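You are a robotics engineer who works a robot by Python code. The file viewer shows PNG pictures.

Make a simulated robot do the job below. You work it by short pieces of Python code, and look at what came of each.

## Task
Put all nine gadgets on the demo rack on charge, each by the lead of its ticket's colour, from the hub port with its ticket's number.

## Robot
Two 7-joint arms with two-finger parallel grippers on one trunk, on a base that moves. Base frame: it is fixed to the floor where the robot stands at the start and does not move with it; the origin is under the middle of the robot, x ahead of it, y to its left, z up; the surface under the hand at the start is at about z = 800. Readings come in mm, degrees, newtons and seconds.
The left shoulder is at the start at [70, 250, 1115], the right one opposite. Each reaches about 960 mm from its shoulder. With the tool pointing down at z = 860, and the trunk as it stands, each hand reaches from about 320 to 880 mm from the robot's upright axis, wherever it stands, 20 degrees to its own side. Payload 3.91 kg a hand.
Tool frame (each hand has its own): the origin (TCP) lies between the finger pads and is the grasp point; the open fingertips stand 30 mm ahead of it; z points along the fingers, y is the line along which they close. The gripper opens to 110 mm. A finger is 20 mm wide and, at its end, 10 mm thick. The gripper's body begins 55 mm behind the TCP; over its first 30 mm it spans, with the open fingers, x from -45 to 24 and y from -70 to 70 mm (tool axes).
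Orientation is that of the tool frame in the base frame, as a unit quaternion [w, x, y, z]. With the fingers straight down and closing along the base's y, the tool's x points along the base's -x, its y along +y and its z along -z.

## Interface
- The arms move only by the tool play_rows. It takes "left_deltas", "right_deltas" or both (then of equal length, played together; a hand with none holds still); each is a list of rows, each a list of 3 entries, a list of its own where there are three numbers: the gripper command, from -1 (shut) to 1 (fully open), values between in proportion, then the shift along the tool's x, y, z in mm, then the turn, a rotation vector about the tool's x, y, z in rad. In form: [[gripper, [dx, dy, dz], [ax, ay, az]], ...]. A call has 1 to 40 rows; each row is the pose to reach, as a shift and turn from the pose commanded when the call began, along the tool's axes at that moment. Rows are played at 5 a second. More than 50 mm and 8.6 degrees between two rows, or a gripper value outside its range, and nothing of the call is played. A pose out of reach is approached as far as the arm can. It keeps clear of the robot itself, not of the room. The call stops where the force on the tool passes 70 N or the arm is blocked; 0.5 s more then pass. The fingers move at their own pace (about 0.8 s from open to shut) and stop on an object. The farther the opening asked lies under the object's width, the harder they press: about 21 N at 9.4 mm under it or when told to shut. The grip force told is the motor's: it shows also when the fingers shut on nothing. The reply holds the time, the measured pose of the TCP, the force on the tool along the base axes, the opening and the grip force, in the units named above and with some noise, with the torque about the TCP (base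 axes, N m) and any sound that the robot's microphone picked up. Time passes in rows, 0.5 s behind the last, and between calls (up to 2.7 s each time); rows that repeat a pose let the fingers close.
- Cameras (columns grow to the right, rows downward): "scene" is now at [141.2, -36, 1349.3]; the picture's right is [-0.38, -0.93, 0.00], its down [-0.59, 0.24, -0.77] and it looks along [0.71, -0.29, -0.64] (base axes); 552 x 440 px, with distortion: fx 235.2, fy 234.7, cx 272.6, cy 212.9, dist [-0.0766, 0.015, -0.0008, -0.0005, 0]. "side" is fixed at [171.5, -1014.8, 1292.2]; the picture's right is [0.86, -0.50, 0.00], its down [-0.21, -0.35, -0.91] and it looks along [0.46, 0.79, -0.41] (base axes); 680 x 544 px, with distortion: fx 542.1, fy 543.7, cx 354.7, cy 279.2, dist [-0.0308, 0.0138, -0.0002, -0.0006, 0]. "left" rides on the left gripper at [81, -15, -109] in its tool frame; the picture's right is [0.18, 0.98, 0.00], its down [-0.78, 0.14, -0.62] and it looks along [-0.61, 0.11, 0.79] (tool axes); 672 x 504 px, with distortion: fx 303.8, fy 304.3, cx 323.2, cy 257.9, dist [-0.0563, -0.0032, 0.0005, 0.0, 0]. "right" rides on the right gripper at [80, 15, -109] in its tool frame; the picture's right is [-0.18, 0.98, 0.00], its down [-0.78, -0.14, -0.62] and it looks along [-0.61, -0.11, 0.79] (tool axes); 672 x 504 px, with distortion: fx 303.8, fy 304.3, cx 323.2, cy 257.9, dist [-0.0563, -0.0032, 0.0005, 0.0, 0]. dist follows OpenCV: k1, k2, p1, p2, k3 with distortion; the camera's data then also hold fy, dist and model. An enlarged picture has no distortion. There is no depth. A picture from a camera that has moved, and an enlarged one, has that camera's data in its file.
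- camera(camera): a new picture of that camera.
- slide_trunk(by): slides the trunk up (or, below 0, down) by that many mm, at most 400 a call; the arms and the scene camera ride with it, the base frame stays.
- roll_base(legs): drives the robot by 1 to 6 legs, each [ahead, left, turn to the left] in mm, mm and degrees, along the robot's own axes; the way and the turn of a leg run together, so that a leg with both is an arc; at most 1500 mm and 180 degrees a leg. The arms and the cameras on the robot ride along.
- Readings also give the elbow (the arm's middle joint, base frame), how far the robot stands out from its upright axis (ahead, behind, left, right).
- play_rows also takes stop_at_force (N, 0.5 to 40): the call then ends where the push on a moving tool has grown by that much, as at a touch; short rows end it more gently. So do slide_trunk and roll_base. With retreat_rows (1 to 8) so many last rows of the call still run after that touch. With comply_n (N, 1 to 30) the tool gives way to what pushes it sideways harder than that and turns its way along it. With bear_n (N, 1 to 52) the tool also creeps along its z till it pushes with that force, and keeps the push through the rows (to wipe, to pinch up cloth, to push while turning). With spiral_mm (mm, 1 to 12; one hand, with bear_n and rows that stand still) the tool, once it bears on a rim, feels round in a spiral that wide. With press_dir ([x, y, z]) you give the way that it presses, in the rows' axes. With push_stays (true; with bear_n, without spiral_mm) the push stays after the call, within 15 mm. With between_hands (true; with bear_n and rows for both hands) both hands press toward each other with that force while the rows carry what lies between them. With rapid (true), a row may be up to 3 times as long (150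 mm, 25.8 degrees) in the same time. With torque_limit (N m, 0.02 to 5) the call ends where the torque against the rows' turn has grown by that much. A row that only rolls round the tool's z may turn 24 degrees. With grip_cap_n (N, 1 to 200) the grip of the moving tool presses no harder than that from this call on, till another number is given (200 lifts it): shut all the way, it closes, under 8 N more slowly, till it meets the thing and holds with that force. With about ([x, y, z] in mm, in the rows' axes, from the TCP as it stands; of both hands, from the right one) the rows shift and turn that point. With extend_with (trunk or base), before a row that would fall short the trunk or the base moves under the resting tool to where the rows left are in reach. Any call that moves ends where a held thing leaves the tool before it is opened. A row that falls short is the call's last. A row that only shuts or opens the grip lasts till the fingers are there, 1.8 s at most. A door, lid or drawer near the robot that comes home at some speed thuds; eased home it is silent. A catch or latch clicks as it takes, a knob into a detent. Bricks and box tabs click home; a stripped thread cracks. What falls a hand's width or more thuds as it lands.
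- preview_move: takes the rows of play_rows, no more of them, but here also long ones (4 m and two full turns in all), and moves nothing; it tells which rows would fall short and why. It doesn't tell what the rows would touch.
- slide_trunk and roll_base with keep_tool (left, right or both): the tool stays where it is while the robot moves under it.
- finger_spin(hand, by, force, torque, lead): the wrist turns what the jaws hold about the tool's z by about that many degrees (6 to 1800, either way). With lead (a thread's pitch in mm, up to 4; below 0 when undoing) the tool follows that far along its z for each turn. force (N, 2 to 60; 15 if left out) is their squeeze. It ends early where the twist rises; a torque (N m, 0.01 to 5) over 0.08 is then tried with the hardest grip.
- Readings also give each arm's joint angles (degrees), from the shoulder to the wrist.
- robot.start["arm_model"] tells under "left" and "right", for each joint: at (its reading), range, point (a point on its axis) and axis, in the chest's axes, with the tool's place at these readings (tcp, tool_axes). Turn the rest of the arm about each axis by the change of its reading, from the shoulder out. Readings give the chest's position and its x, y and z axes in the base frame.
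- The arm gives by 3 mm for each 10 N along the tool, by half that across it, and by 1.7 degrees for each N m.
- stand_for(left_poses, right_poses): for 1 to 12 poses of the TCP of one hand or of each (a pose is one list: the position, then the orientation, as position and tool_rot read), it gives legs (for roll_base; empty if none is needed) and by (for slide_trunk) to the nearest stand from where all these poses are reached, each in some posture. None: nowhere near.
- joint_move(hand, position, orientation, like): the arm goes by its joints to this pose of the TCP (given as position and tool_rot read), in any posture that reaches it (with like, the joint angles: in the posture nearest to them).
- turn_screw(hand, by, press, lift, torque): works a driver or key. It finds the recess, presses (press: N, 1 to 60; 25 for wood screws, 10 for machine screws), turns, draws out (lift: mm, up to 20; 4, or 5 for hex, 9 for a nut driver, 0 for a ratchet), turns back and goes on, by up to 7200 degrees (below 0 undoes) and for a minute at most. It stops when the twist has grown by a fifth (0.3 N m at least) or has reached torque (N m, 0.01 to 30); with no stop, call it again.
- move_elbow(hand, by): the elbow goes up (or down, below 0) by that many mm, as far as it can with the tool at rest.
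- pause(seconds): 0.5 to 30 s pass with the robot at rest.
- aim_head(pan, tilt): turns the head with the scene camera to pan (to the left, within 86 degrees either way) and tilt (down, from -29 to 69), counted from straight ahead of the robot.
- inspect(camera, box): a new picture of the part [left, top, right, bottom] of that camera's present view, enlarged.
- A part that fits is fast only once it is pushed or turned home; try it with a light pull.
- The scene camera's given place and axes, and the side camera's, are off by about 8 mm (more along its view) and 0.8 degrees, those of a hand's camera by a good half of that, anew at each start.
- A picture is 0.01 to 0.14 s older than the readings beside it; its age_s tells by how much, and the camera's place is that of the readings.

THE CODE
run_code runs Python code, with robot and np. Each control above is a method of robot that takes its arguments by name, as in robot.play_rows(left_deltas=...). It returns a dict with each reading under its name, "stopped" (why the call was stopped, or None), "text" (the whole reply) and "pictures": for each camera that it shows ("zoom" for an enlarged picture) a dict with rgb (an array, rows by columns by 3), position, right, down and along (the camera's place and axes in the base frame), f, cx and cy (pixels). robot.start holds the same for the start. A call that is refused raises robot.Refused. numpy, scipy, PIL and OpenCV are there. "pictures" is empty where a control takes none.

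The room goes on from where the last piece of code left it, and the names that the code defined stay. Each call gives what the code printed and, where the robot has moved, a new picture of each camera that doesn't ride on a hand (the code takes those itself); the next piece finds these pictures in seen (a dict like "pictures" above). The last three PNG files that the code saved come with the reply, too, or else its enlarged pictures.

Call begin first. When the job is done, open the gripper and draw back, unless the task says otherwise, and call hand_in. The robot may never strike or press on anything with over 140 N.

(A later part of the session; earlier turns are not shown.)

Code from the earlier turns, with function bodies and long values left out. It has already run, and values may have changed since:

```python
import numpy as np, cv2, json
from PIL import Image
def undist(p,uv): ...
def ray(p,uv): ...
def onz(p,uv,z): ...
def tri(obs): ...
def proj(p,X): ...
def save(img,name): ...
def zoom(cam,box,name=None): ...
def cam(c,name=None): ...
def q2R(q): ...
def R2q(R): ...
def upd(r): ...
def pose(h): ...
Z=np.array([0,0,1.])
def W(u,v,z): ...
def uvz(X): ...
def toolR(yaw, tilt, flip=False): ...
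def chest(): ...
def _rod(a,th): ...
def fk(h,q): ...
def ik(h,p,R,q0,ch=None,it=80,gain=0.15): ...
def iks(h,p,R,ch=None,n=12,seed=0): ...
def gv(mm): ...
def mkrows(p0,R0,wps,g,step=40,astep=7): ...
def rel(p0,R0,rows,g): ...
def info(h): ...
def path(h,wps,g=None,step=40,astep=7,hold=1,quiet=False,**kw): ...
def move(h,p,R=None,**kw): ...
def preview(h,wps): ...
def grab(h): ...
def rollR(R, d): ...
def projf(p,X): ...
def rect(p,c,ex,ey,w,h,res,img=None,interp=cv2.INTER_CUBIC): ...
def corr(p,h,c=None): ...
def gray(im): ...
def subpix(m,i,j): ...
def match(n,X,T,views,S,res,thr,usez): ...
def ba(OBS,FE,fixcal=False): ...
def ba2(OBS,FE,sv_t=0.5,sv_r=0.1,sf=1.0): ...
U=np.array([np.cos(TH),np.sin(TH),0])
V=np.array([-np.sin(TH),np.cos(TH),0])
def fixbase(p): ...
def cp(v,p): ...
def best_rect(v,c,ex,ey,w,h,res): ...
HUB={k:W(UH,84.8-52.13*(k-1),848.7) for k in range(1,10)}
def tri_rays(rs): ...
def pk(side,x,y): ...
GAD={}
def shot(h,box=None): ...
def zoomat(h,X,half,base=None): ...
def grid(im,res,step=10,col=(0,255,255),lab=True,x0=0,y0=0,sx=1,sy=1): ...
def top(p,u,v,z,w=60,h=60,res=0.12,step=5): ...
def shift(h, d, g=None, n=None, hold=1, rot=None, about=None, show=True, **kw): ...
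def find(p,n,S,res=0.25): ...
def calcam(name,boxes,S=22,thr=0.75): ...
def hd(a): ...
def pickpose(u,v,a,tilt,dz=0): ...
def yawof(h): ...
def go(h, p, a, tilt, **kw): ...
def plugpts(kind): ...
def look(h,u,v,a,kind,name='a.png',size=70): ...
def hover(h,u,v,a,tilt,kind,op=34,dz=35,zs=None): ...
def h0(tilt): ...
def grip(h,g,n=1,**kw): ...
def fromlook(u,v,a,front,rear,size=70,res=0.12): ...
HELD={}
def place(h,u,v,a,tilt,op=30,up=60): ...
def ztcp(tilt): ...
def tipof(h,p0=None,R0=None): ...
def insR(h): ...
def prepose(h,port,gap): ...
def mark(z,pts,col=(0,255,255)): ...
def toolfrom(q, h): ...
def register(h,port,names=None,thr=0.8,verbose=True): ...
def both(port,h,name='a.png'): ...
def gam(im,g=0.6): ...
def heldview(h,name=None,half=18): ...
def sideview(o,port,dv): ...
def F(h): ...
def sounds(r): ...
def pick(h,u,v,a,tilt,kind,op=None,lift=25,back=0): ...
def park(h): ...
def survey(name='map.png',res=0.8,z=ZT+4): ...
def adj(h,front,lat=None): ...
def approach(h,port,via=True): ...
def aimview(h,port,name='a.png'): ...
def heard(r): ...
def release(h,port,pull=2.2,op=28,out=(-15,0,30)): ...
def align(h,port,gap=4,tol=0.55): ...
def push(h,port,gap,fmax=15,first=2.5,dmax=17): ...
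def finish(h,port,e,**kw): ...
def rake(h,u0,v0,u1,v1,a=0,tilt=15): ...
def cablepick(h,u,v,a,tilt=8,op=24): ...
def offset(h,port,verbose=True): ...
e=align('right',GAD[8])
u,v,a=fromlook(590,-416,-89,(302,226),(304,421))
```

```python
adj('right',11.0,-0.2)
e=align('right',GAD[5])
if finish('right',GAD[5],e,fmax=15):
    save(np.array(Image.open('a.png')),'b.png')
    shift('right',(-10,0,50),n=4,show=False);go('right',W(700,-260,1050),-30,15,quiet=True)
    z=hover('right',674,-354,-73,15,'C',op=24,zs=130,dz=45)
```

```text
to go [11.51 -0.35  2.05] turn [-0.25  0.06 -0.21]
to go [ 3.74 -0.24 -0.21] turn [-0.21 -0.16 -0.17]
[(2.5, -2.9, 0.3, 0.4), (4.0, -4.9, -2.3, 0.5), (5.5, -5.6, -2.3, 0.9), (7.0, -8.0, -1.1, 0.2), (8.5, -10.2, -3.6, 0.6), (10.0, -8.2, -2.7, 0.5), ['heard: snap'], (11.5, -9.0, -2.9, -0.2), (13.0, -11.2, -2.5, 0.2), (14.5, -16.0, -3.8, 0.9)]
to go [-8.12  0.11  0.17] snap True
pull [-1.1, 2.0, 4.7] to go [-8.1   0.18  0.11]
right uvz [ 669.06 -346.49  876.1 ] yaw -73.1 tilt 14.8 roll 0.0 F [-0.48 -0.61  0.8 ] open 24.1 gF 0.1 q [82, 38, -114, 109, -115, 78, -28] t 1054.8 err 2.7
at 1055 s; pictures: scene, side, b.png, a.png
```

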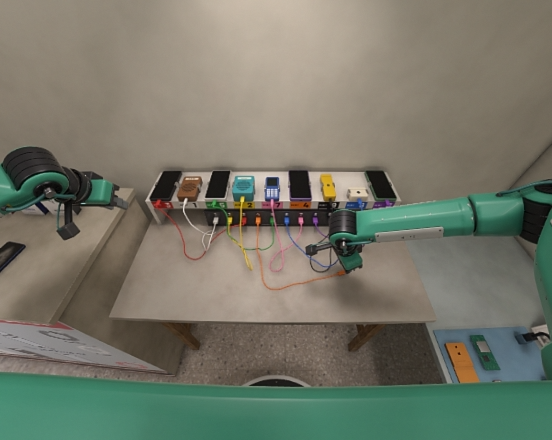

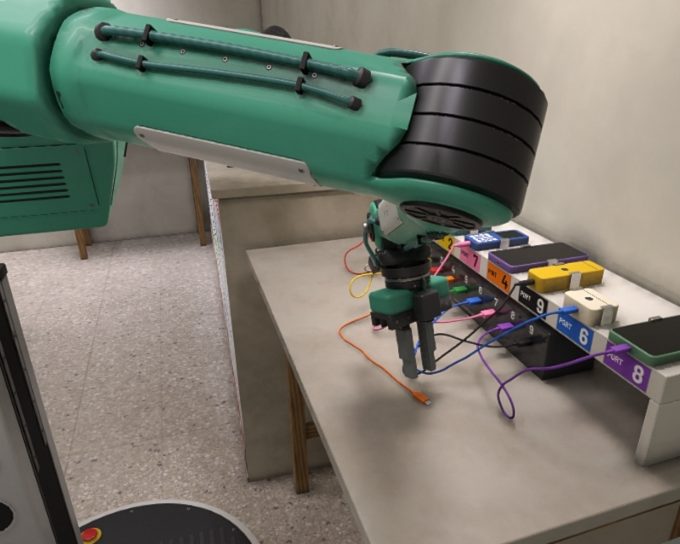

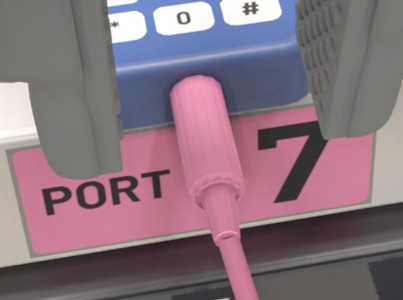

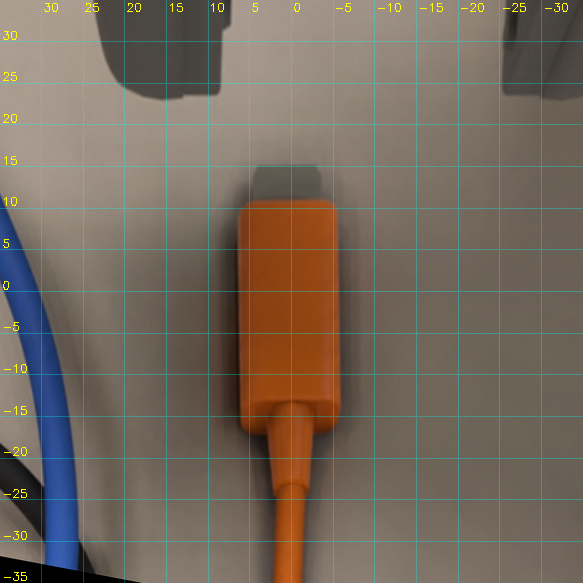

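```python
u,v,a=fromlook(674,-354,-73,(287,201),(289,402))
if pick('right',u,v,a,15,'C',op=23,back=2):
    go('right',W(630,-330,960),-70,15,step=15,quiet=True)
    go('right',W(650,-240,1090),-20,15,step=20,quiet=True)
    go('right',W(760,-222,1070),0,15,step=15)
    approach('right',GAD[6]);aimview('right',GAD[6])
```

```text
plug [ 673.98 -352.69] -72.4 len 24.1
touch dz 1.0
right uvz [ 671.33 -344.17  831.5 ] yaw -72.6 tilt 15.0 roll -0.3 F [0.78 0.16 0.6 ] open 11.1 gF 20.7 q [77, 35, -115, 104, -118, 75, -28] t 1061.3
right uvz [ 759.39 -222.13 1069.1 ] yaw -0.1 tilt 15.1 roll 0.1 F [ 0.02 -0.1  -1.4 ] open 11.1 gF 20.6 q [97, 29, -103, 105, -102, 76, -102] t 1069.4 err 1.1
right uvz [ 833.23 -223.35  969.7 ] yaw 0.2 tilt 14.9 roll -0.1 F [0.08 0.12 0.7 ] open 11.1 gF 20.4 q [88, 24, -106, 88, -106, 67, -111] t 1072.1 err 2.6
reg ['h6', 'h8', 'h9', 'l6', 'l7', 'l8', 'r4', 'r5', 'r6', 't5', 'w7', 'w8'] [ 1.4  -1.22  0.91  0.01  0.02  0.05] 0.08
at 1072 s; pictures: scene, side, a.png
```

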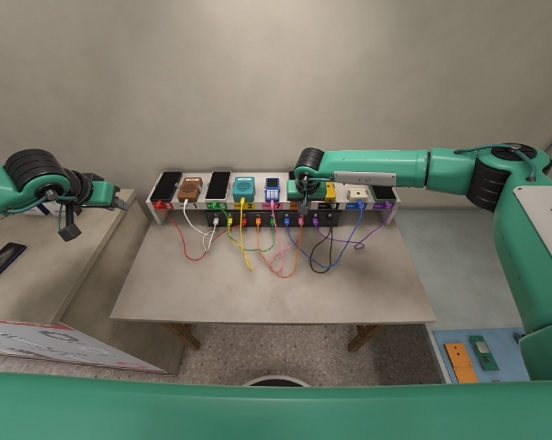

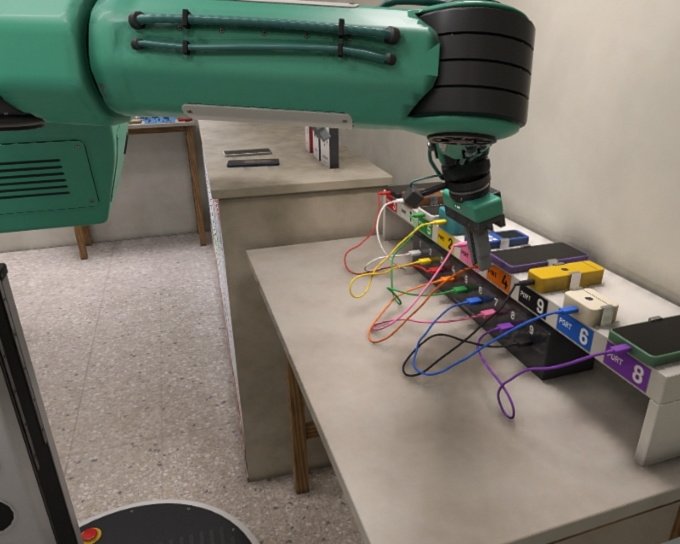

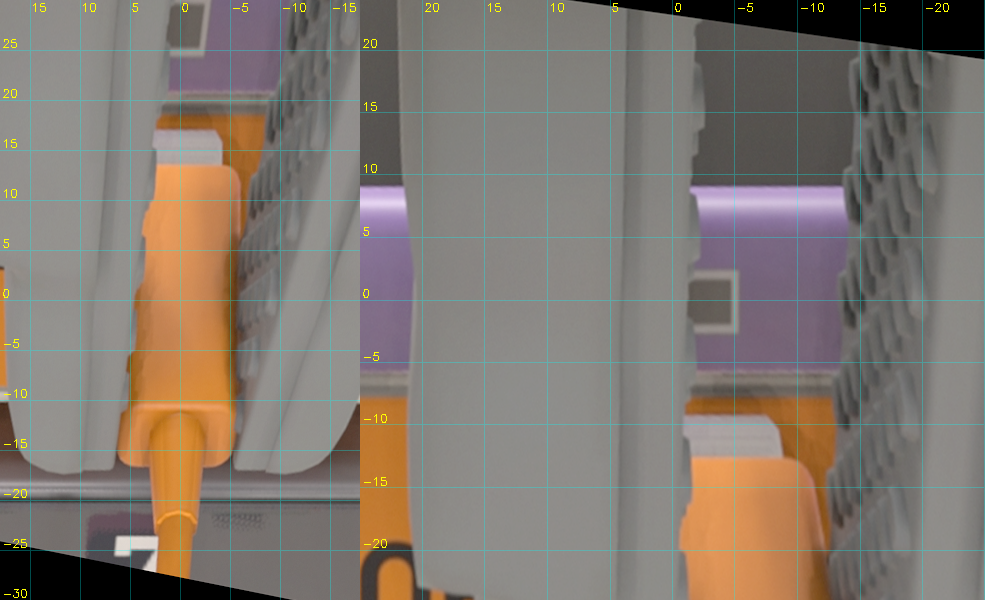

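```python
adj('right',13.5,-0.3)
e=align('right',GAD[6])
if finish('right',GAD[6],e,fmax=14.5):
    shift('right',(-10,0,60),n=4,show=False);park('right')
    a=zoom('scene',[140,160,280,285]);b=zoom('scene',[270,160,410,285]);save(np.hstack([a['rgb'],b['rgb']]),'b.png')
```

```text
to go [10.66  2.52  1.36] turn [ 0.14 -0.13 -0.15]
to go [ 3.62  0.11 -0.23] turn [ 0.13 -0.09 -0.17]
[(2.5, -4.1, -0.8, 0.3), (4.0, -6.5, -1.8, 0.4), (5.5, -8.4, -1.8, 0.9), (7.0, -9.7, -1.9, 1.0), (8.5, -7.7, -1.8, 0.4), ['heard: snap'], (10.0, -10.6, -2.1, 2.6), (11.5, -13.2, -1.8, 0.4), (12.3, -15.9, -3.0, 1.3)]
to go [-7.22 -0.25  0.54] snap True
pull [-0.8, -1.1, 1.8, 4.8] to go [-7.14 -0.23  0.3 ]
at 1092 s; pictures: scene, side, a.png, b.png
```

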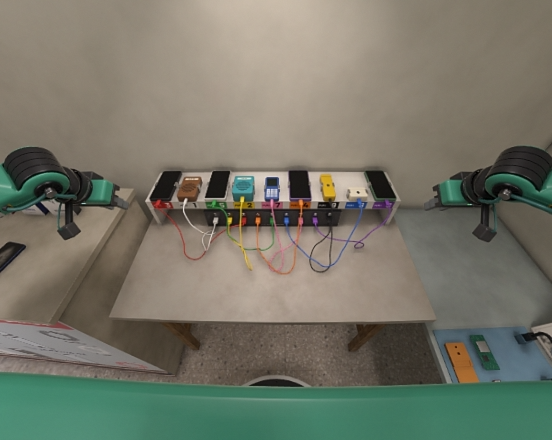

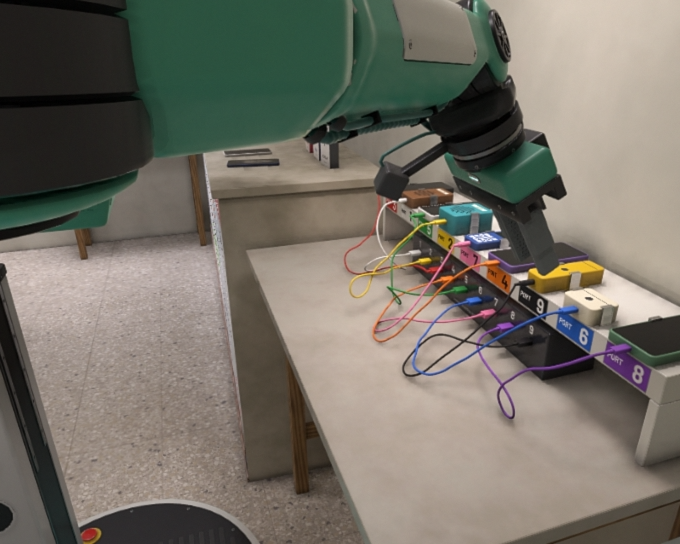

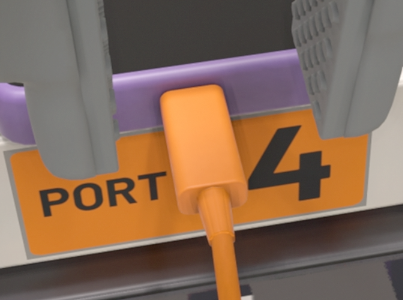

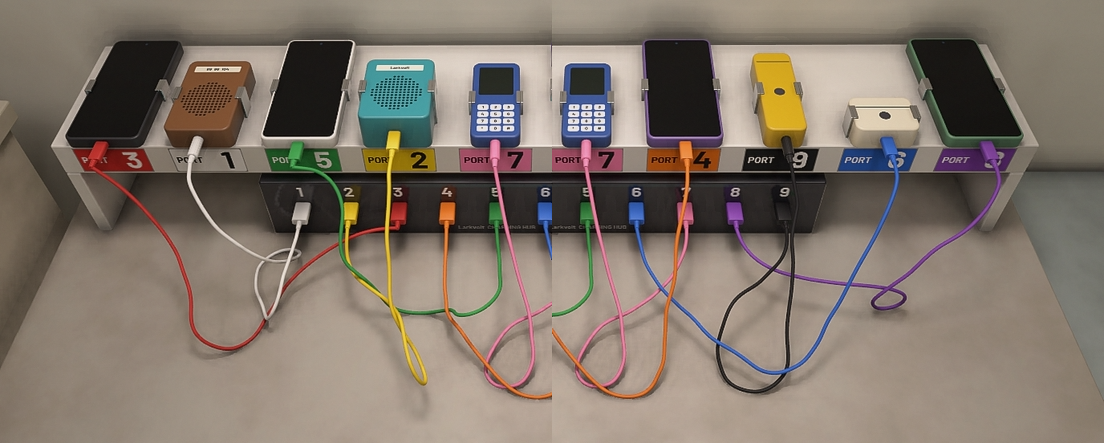

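```python
r=upd(robot.pause(seconds=10));sounds(r)
tiles={}
def tile(h,name,port):
    z=zoomat(h,port-U*10,22);im=gam(rect(z,port-U*12+Z*4,-V,-U,40,50,0.25),0.7);cv2.putText(im,name,(4,194),0,0.5,(255,255,255),1);tiles[name]=im
for h,v,hs,gs in[('left',215,[],[1,2]),('left',45,[1,2,3],[3,4]),('right',-150,[4,5,6],[5]),('right',-285,[7,8,9],[6,7]),('right',-480,[],[8,9])]:
    go(h,W(845,v,1060),0,8,g=1,quiet=True)
    for k in hs: tile(h,'hub%d'%k,HUB[k])
    for k in gs: tile(h,'gad%d'%k,GAD[k])
    if v==45:
        go('left',W(720,270,1000),-30,32,quiet=True);zl=zoomat('left',W(900,130,845),90);park('left')
park('right')
save(np.vstack([np.hstack([tiles[n+str(k)] for k in range(1,10)]) for n in('gad','hub')]),'a.png')
zs=zoom('side',[480,290,640,418])
save(np.hstack([gam(zl['rgb'][::-1,::-1][:500],0.7),gam(zs['rgb'][:500],0.7)]),'b.png')
print(info('left'));print(info('right'))
```

```text
left uvz [ 689.4   262.65 1107.7 ] yaw -0.2 tilt 29.8 roll -0.1 F [-0.41  0.02 -0.7 ] open 109.3 gF 0.0 q [99, 82, -102, 126, -113, 66, -131] t 1119.8
right uvz [ 687.05 -535.94 1109.4 ] yaw 0.0 tilt 30.3 roll -0.4 F [-0.69  0.37  0.8 ] open 109.6 gF 0.0 q [98, 81, -101, 126, -114, 67, -130] t 1119.8
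at 1120 s; pictures: scene, side, a.png, b.png
```

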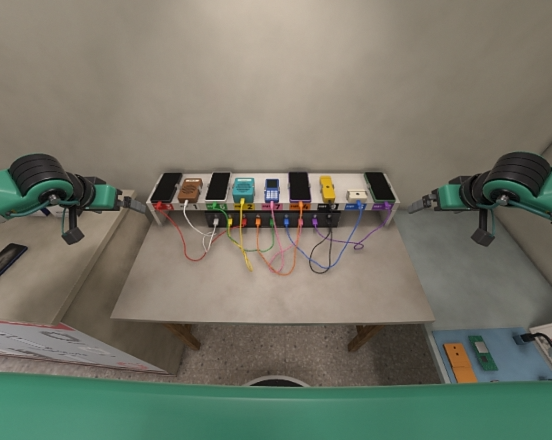

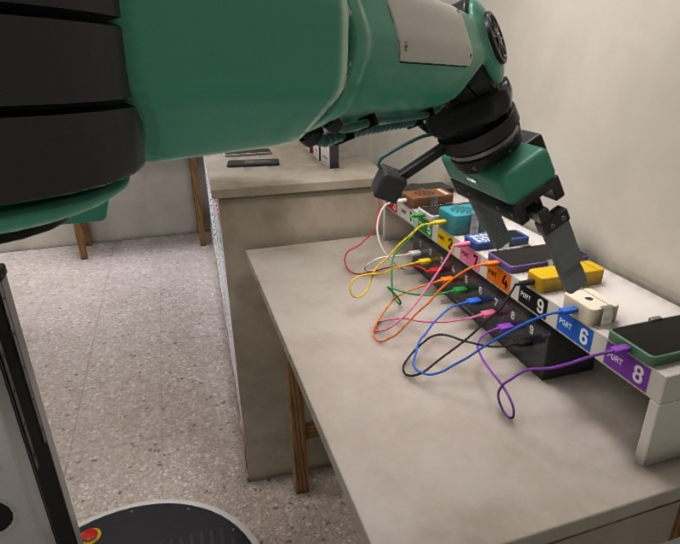

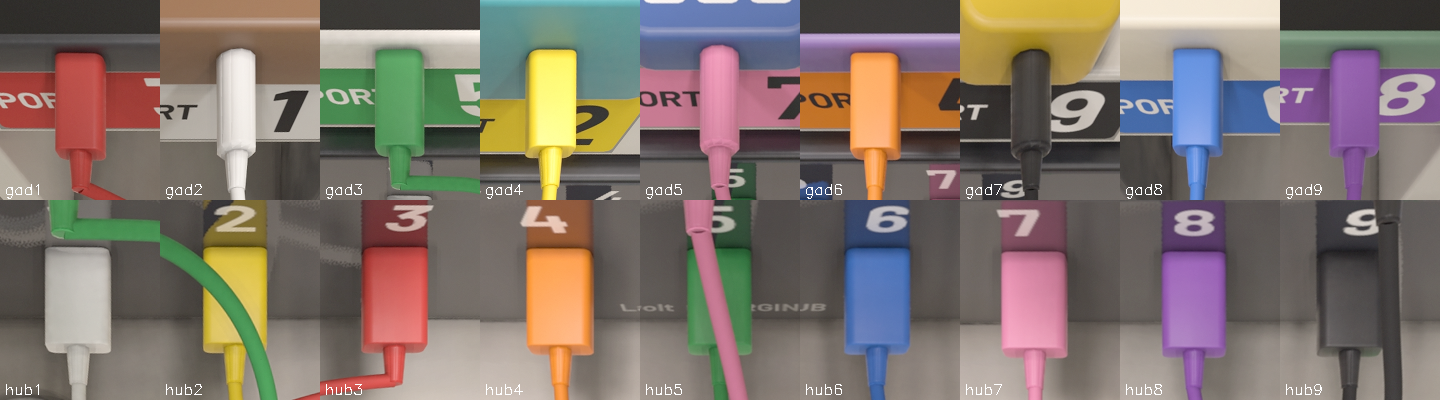

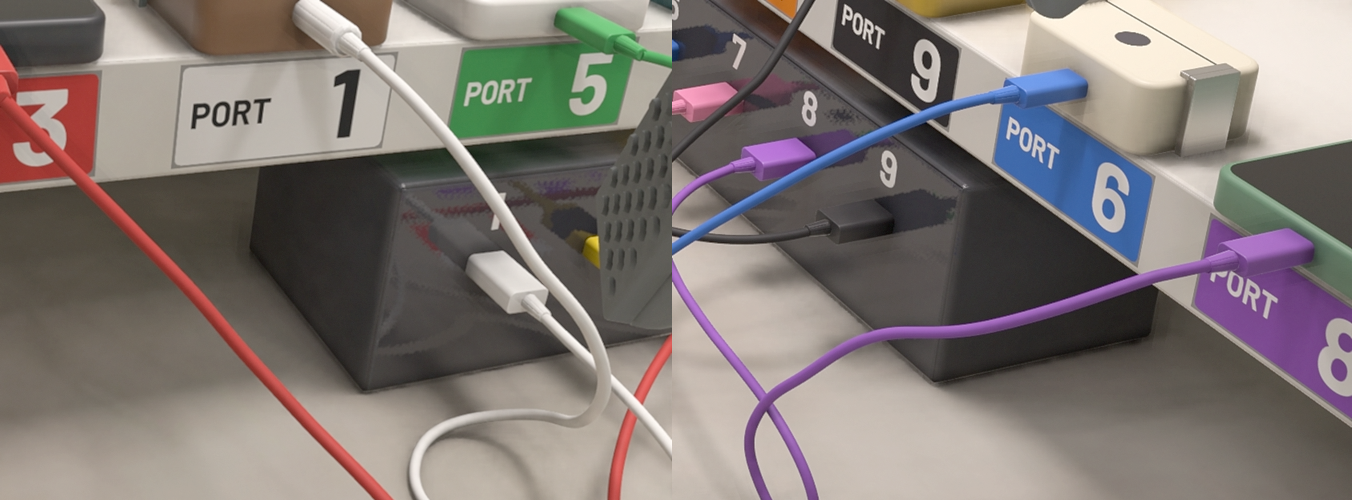

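Request:
hand_in()

```text
Handed in.
```

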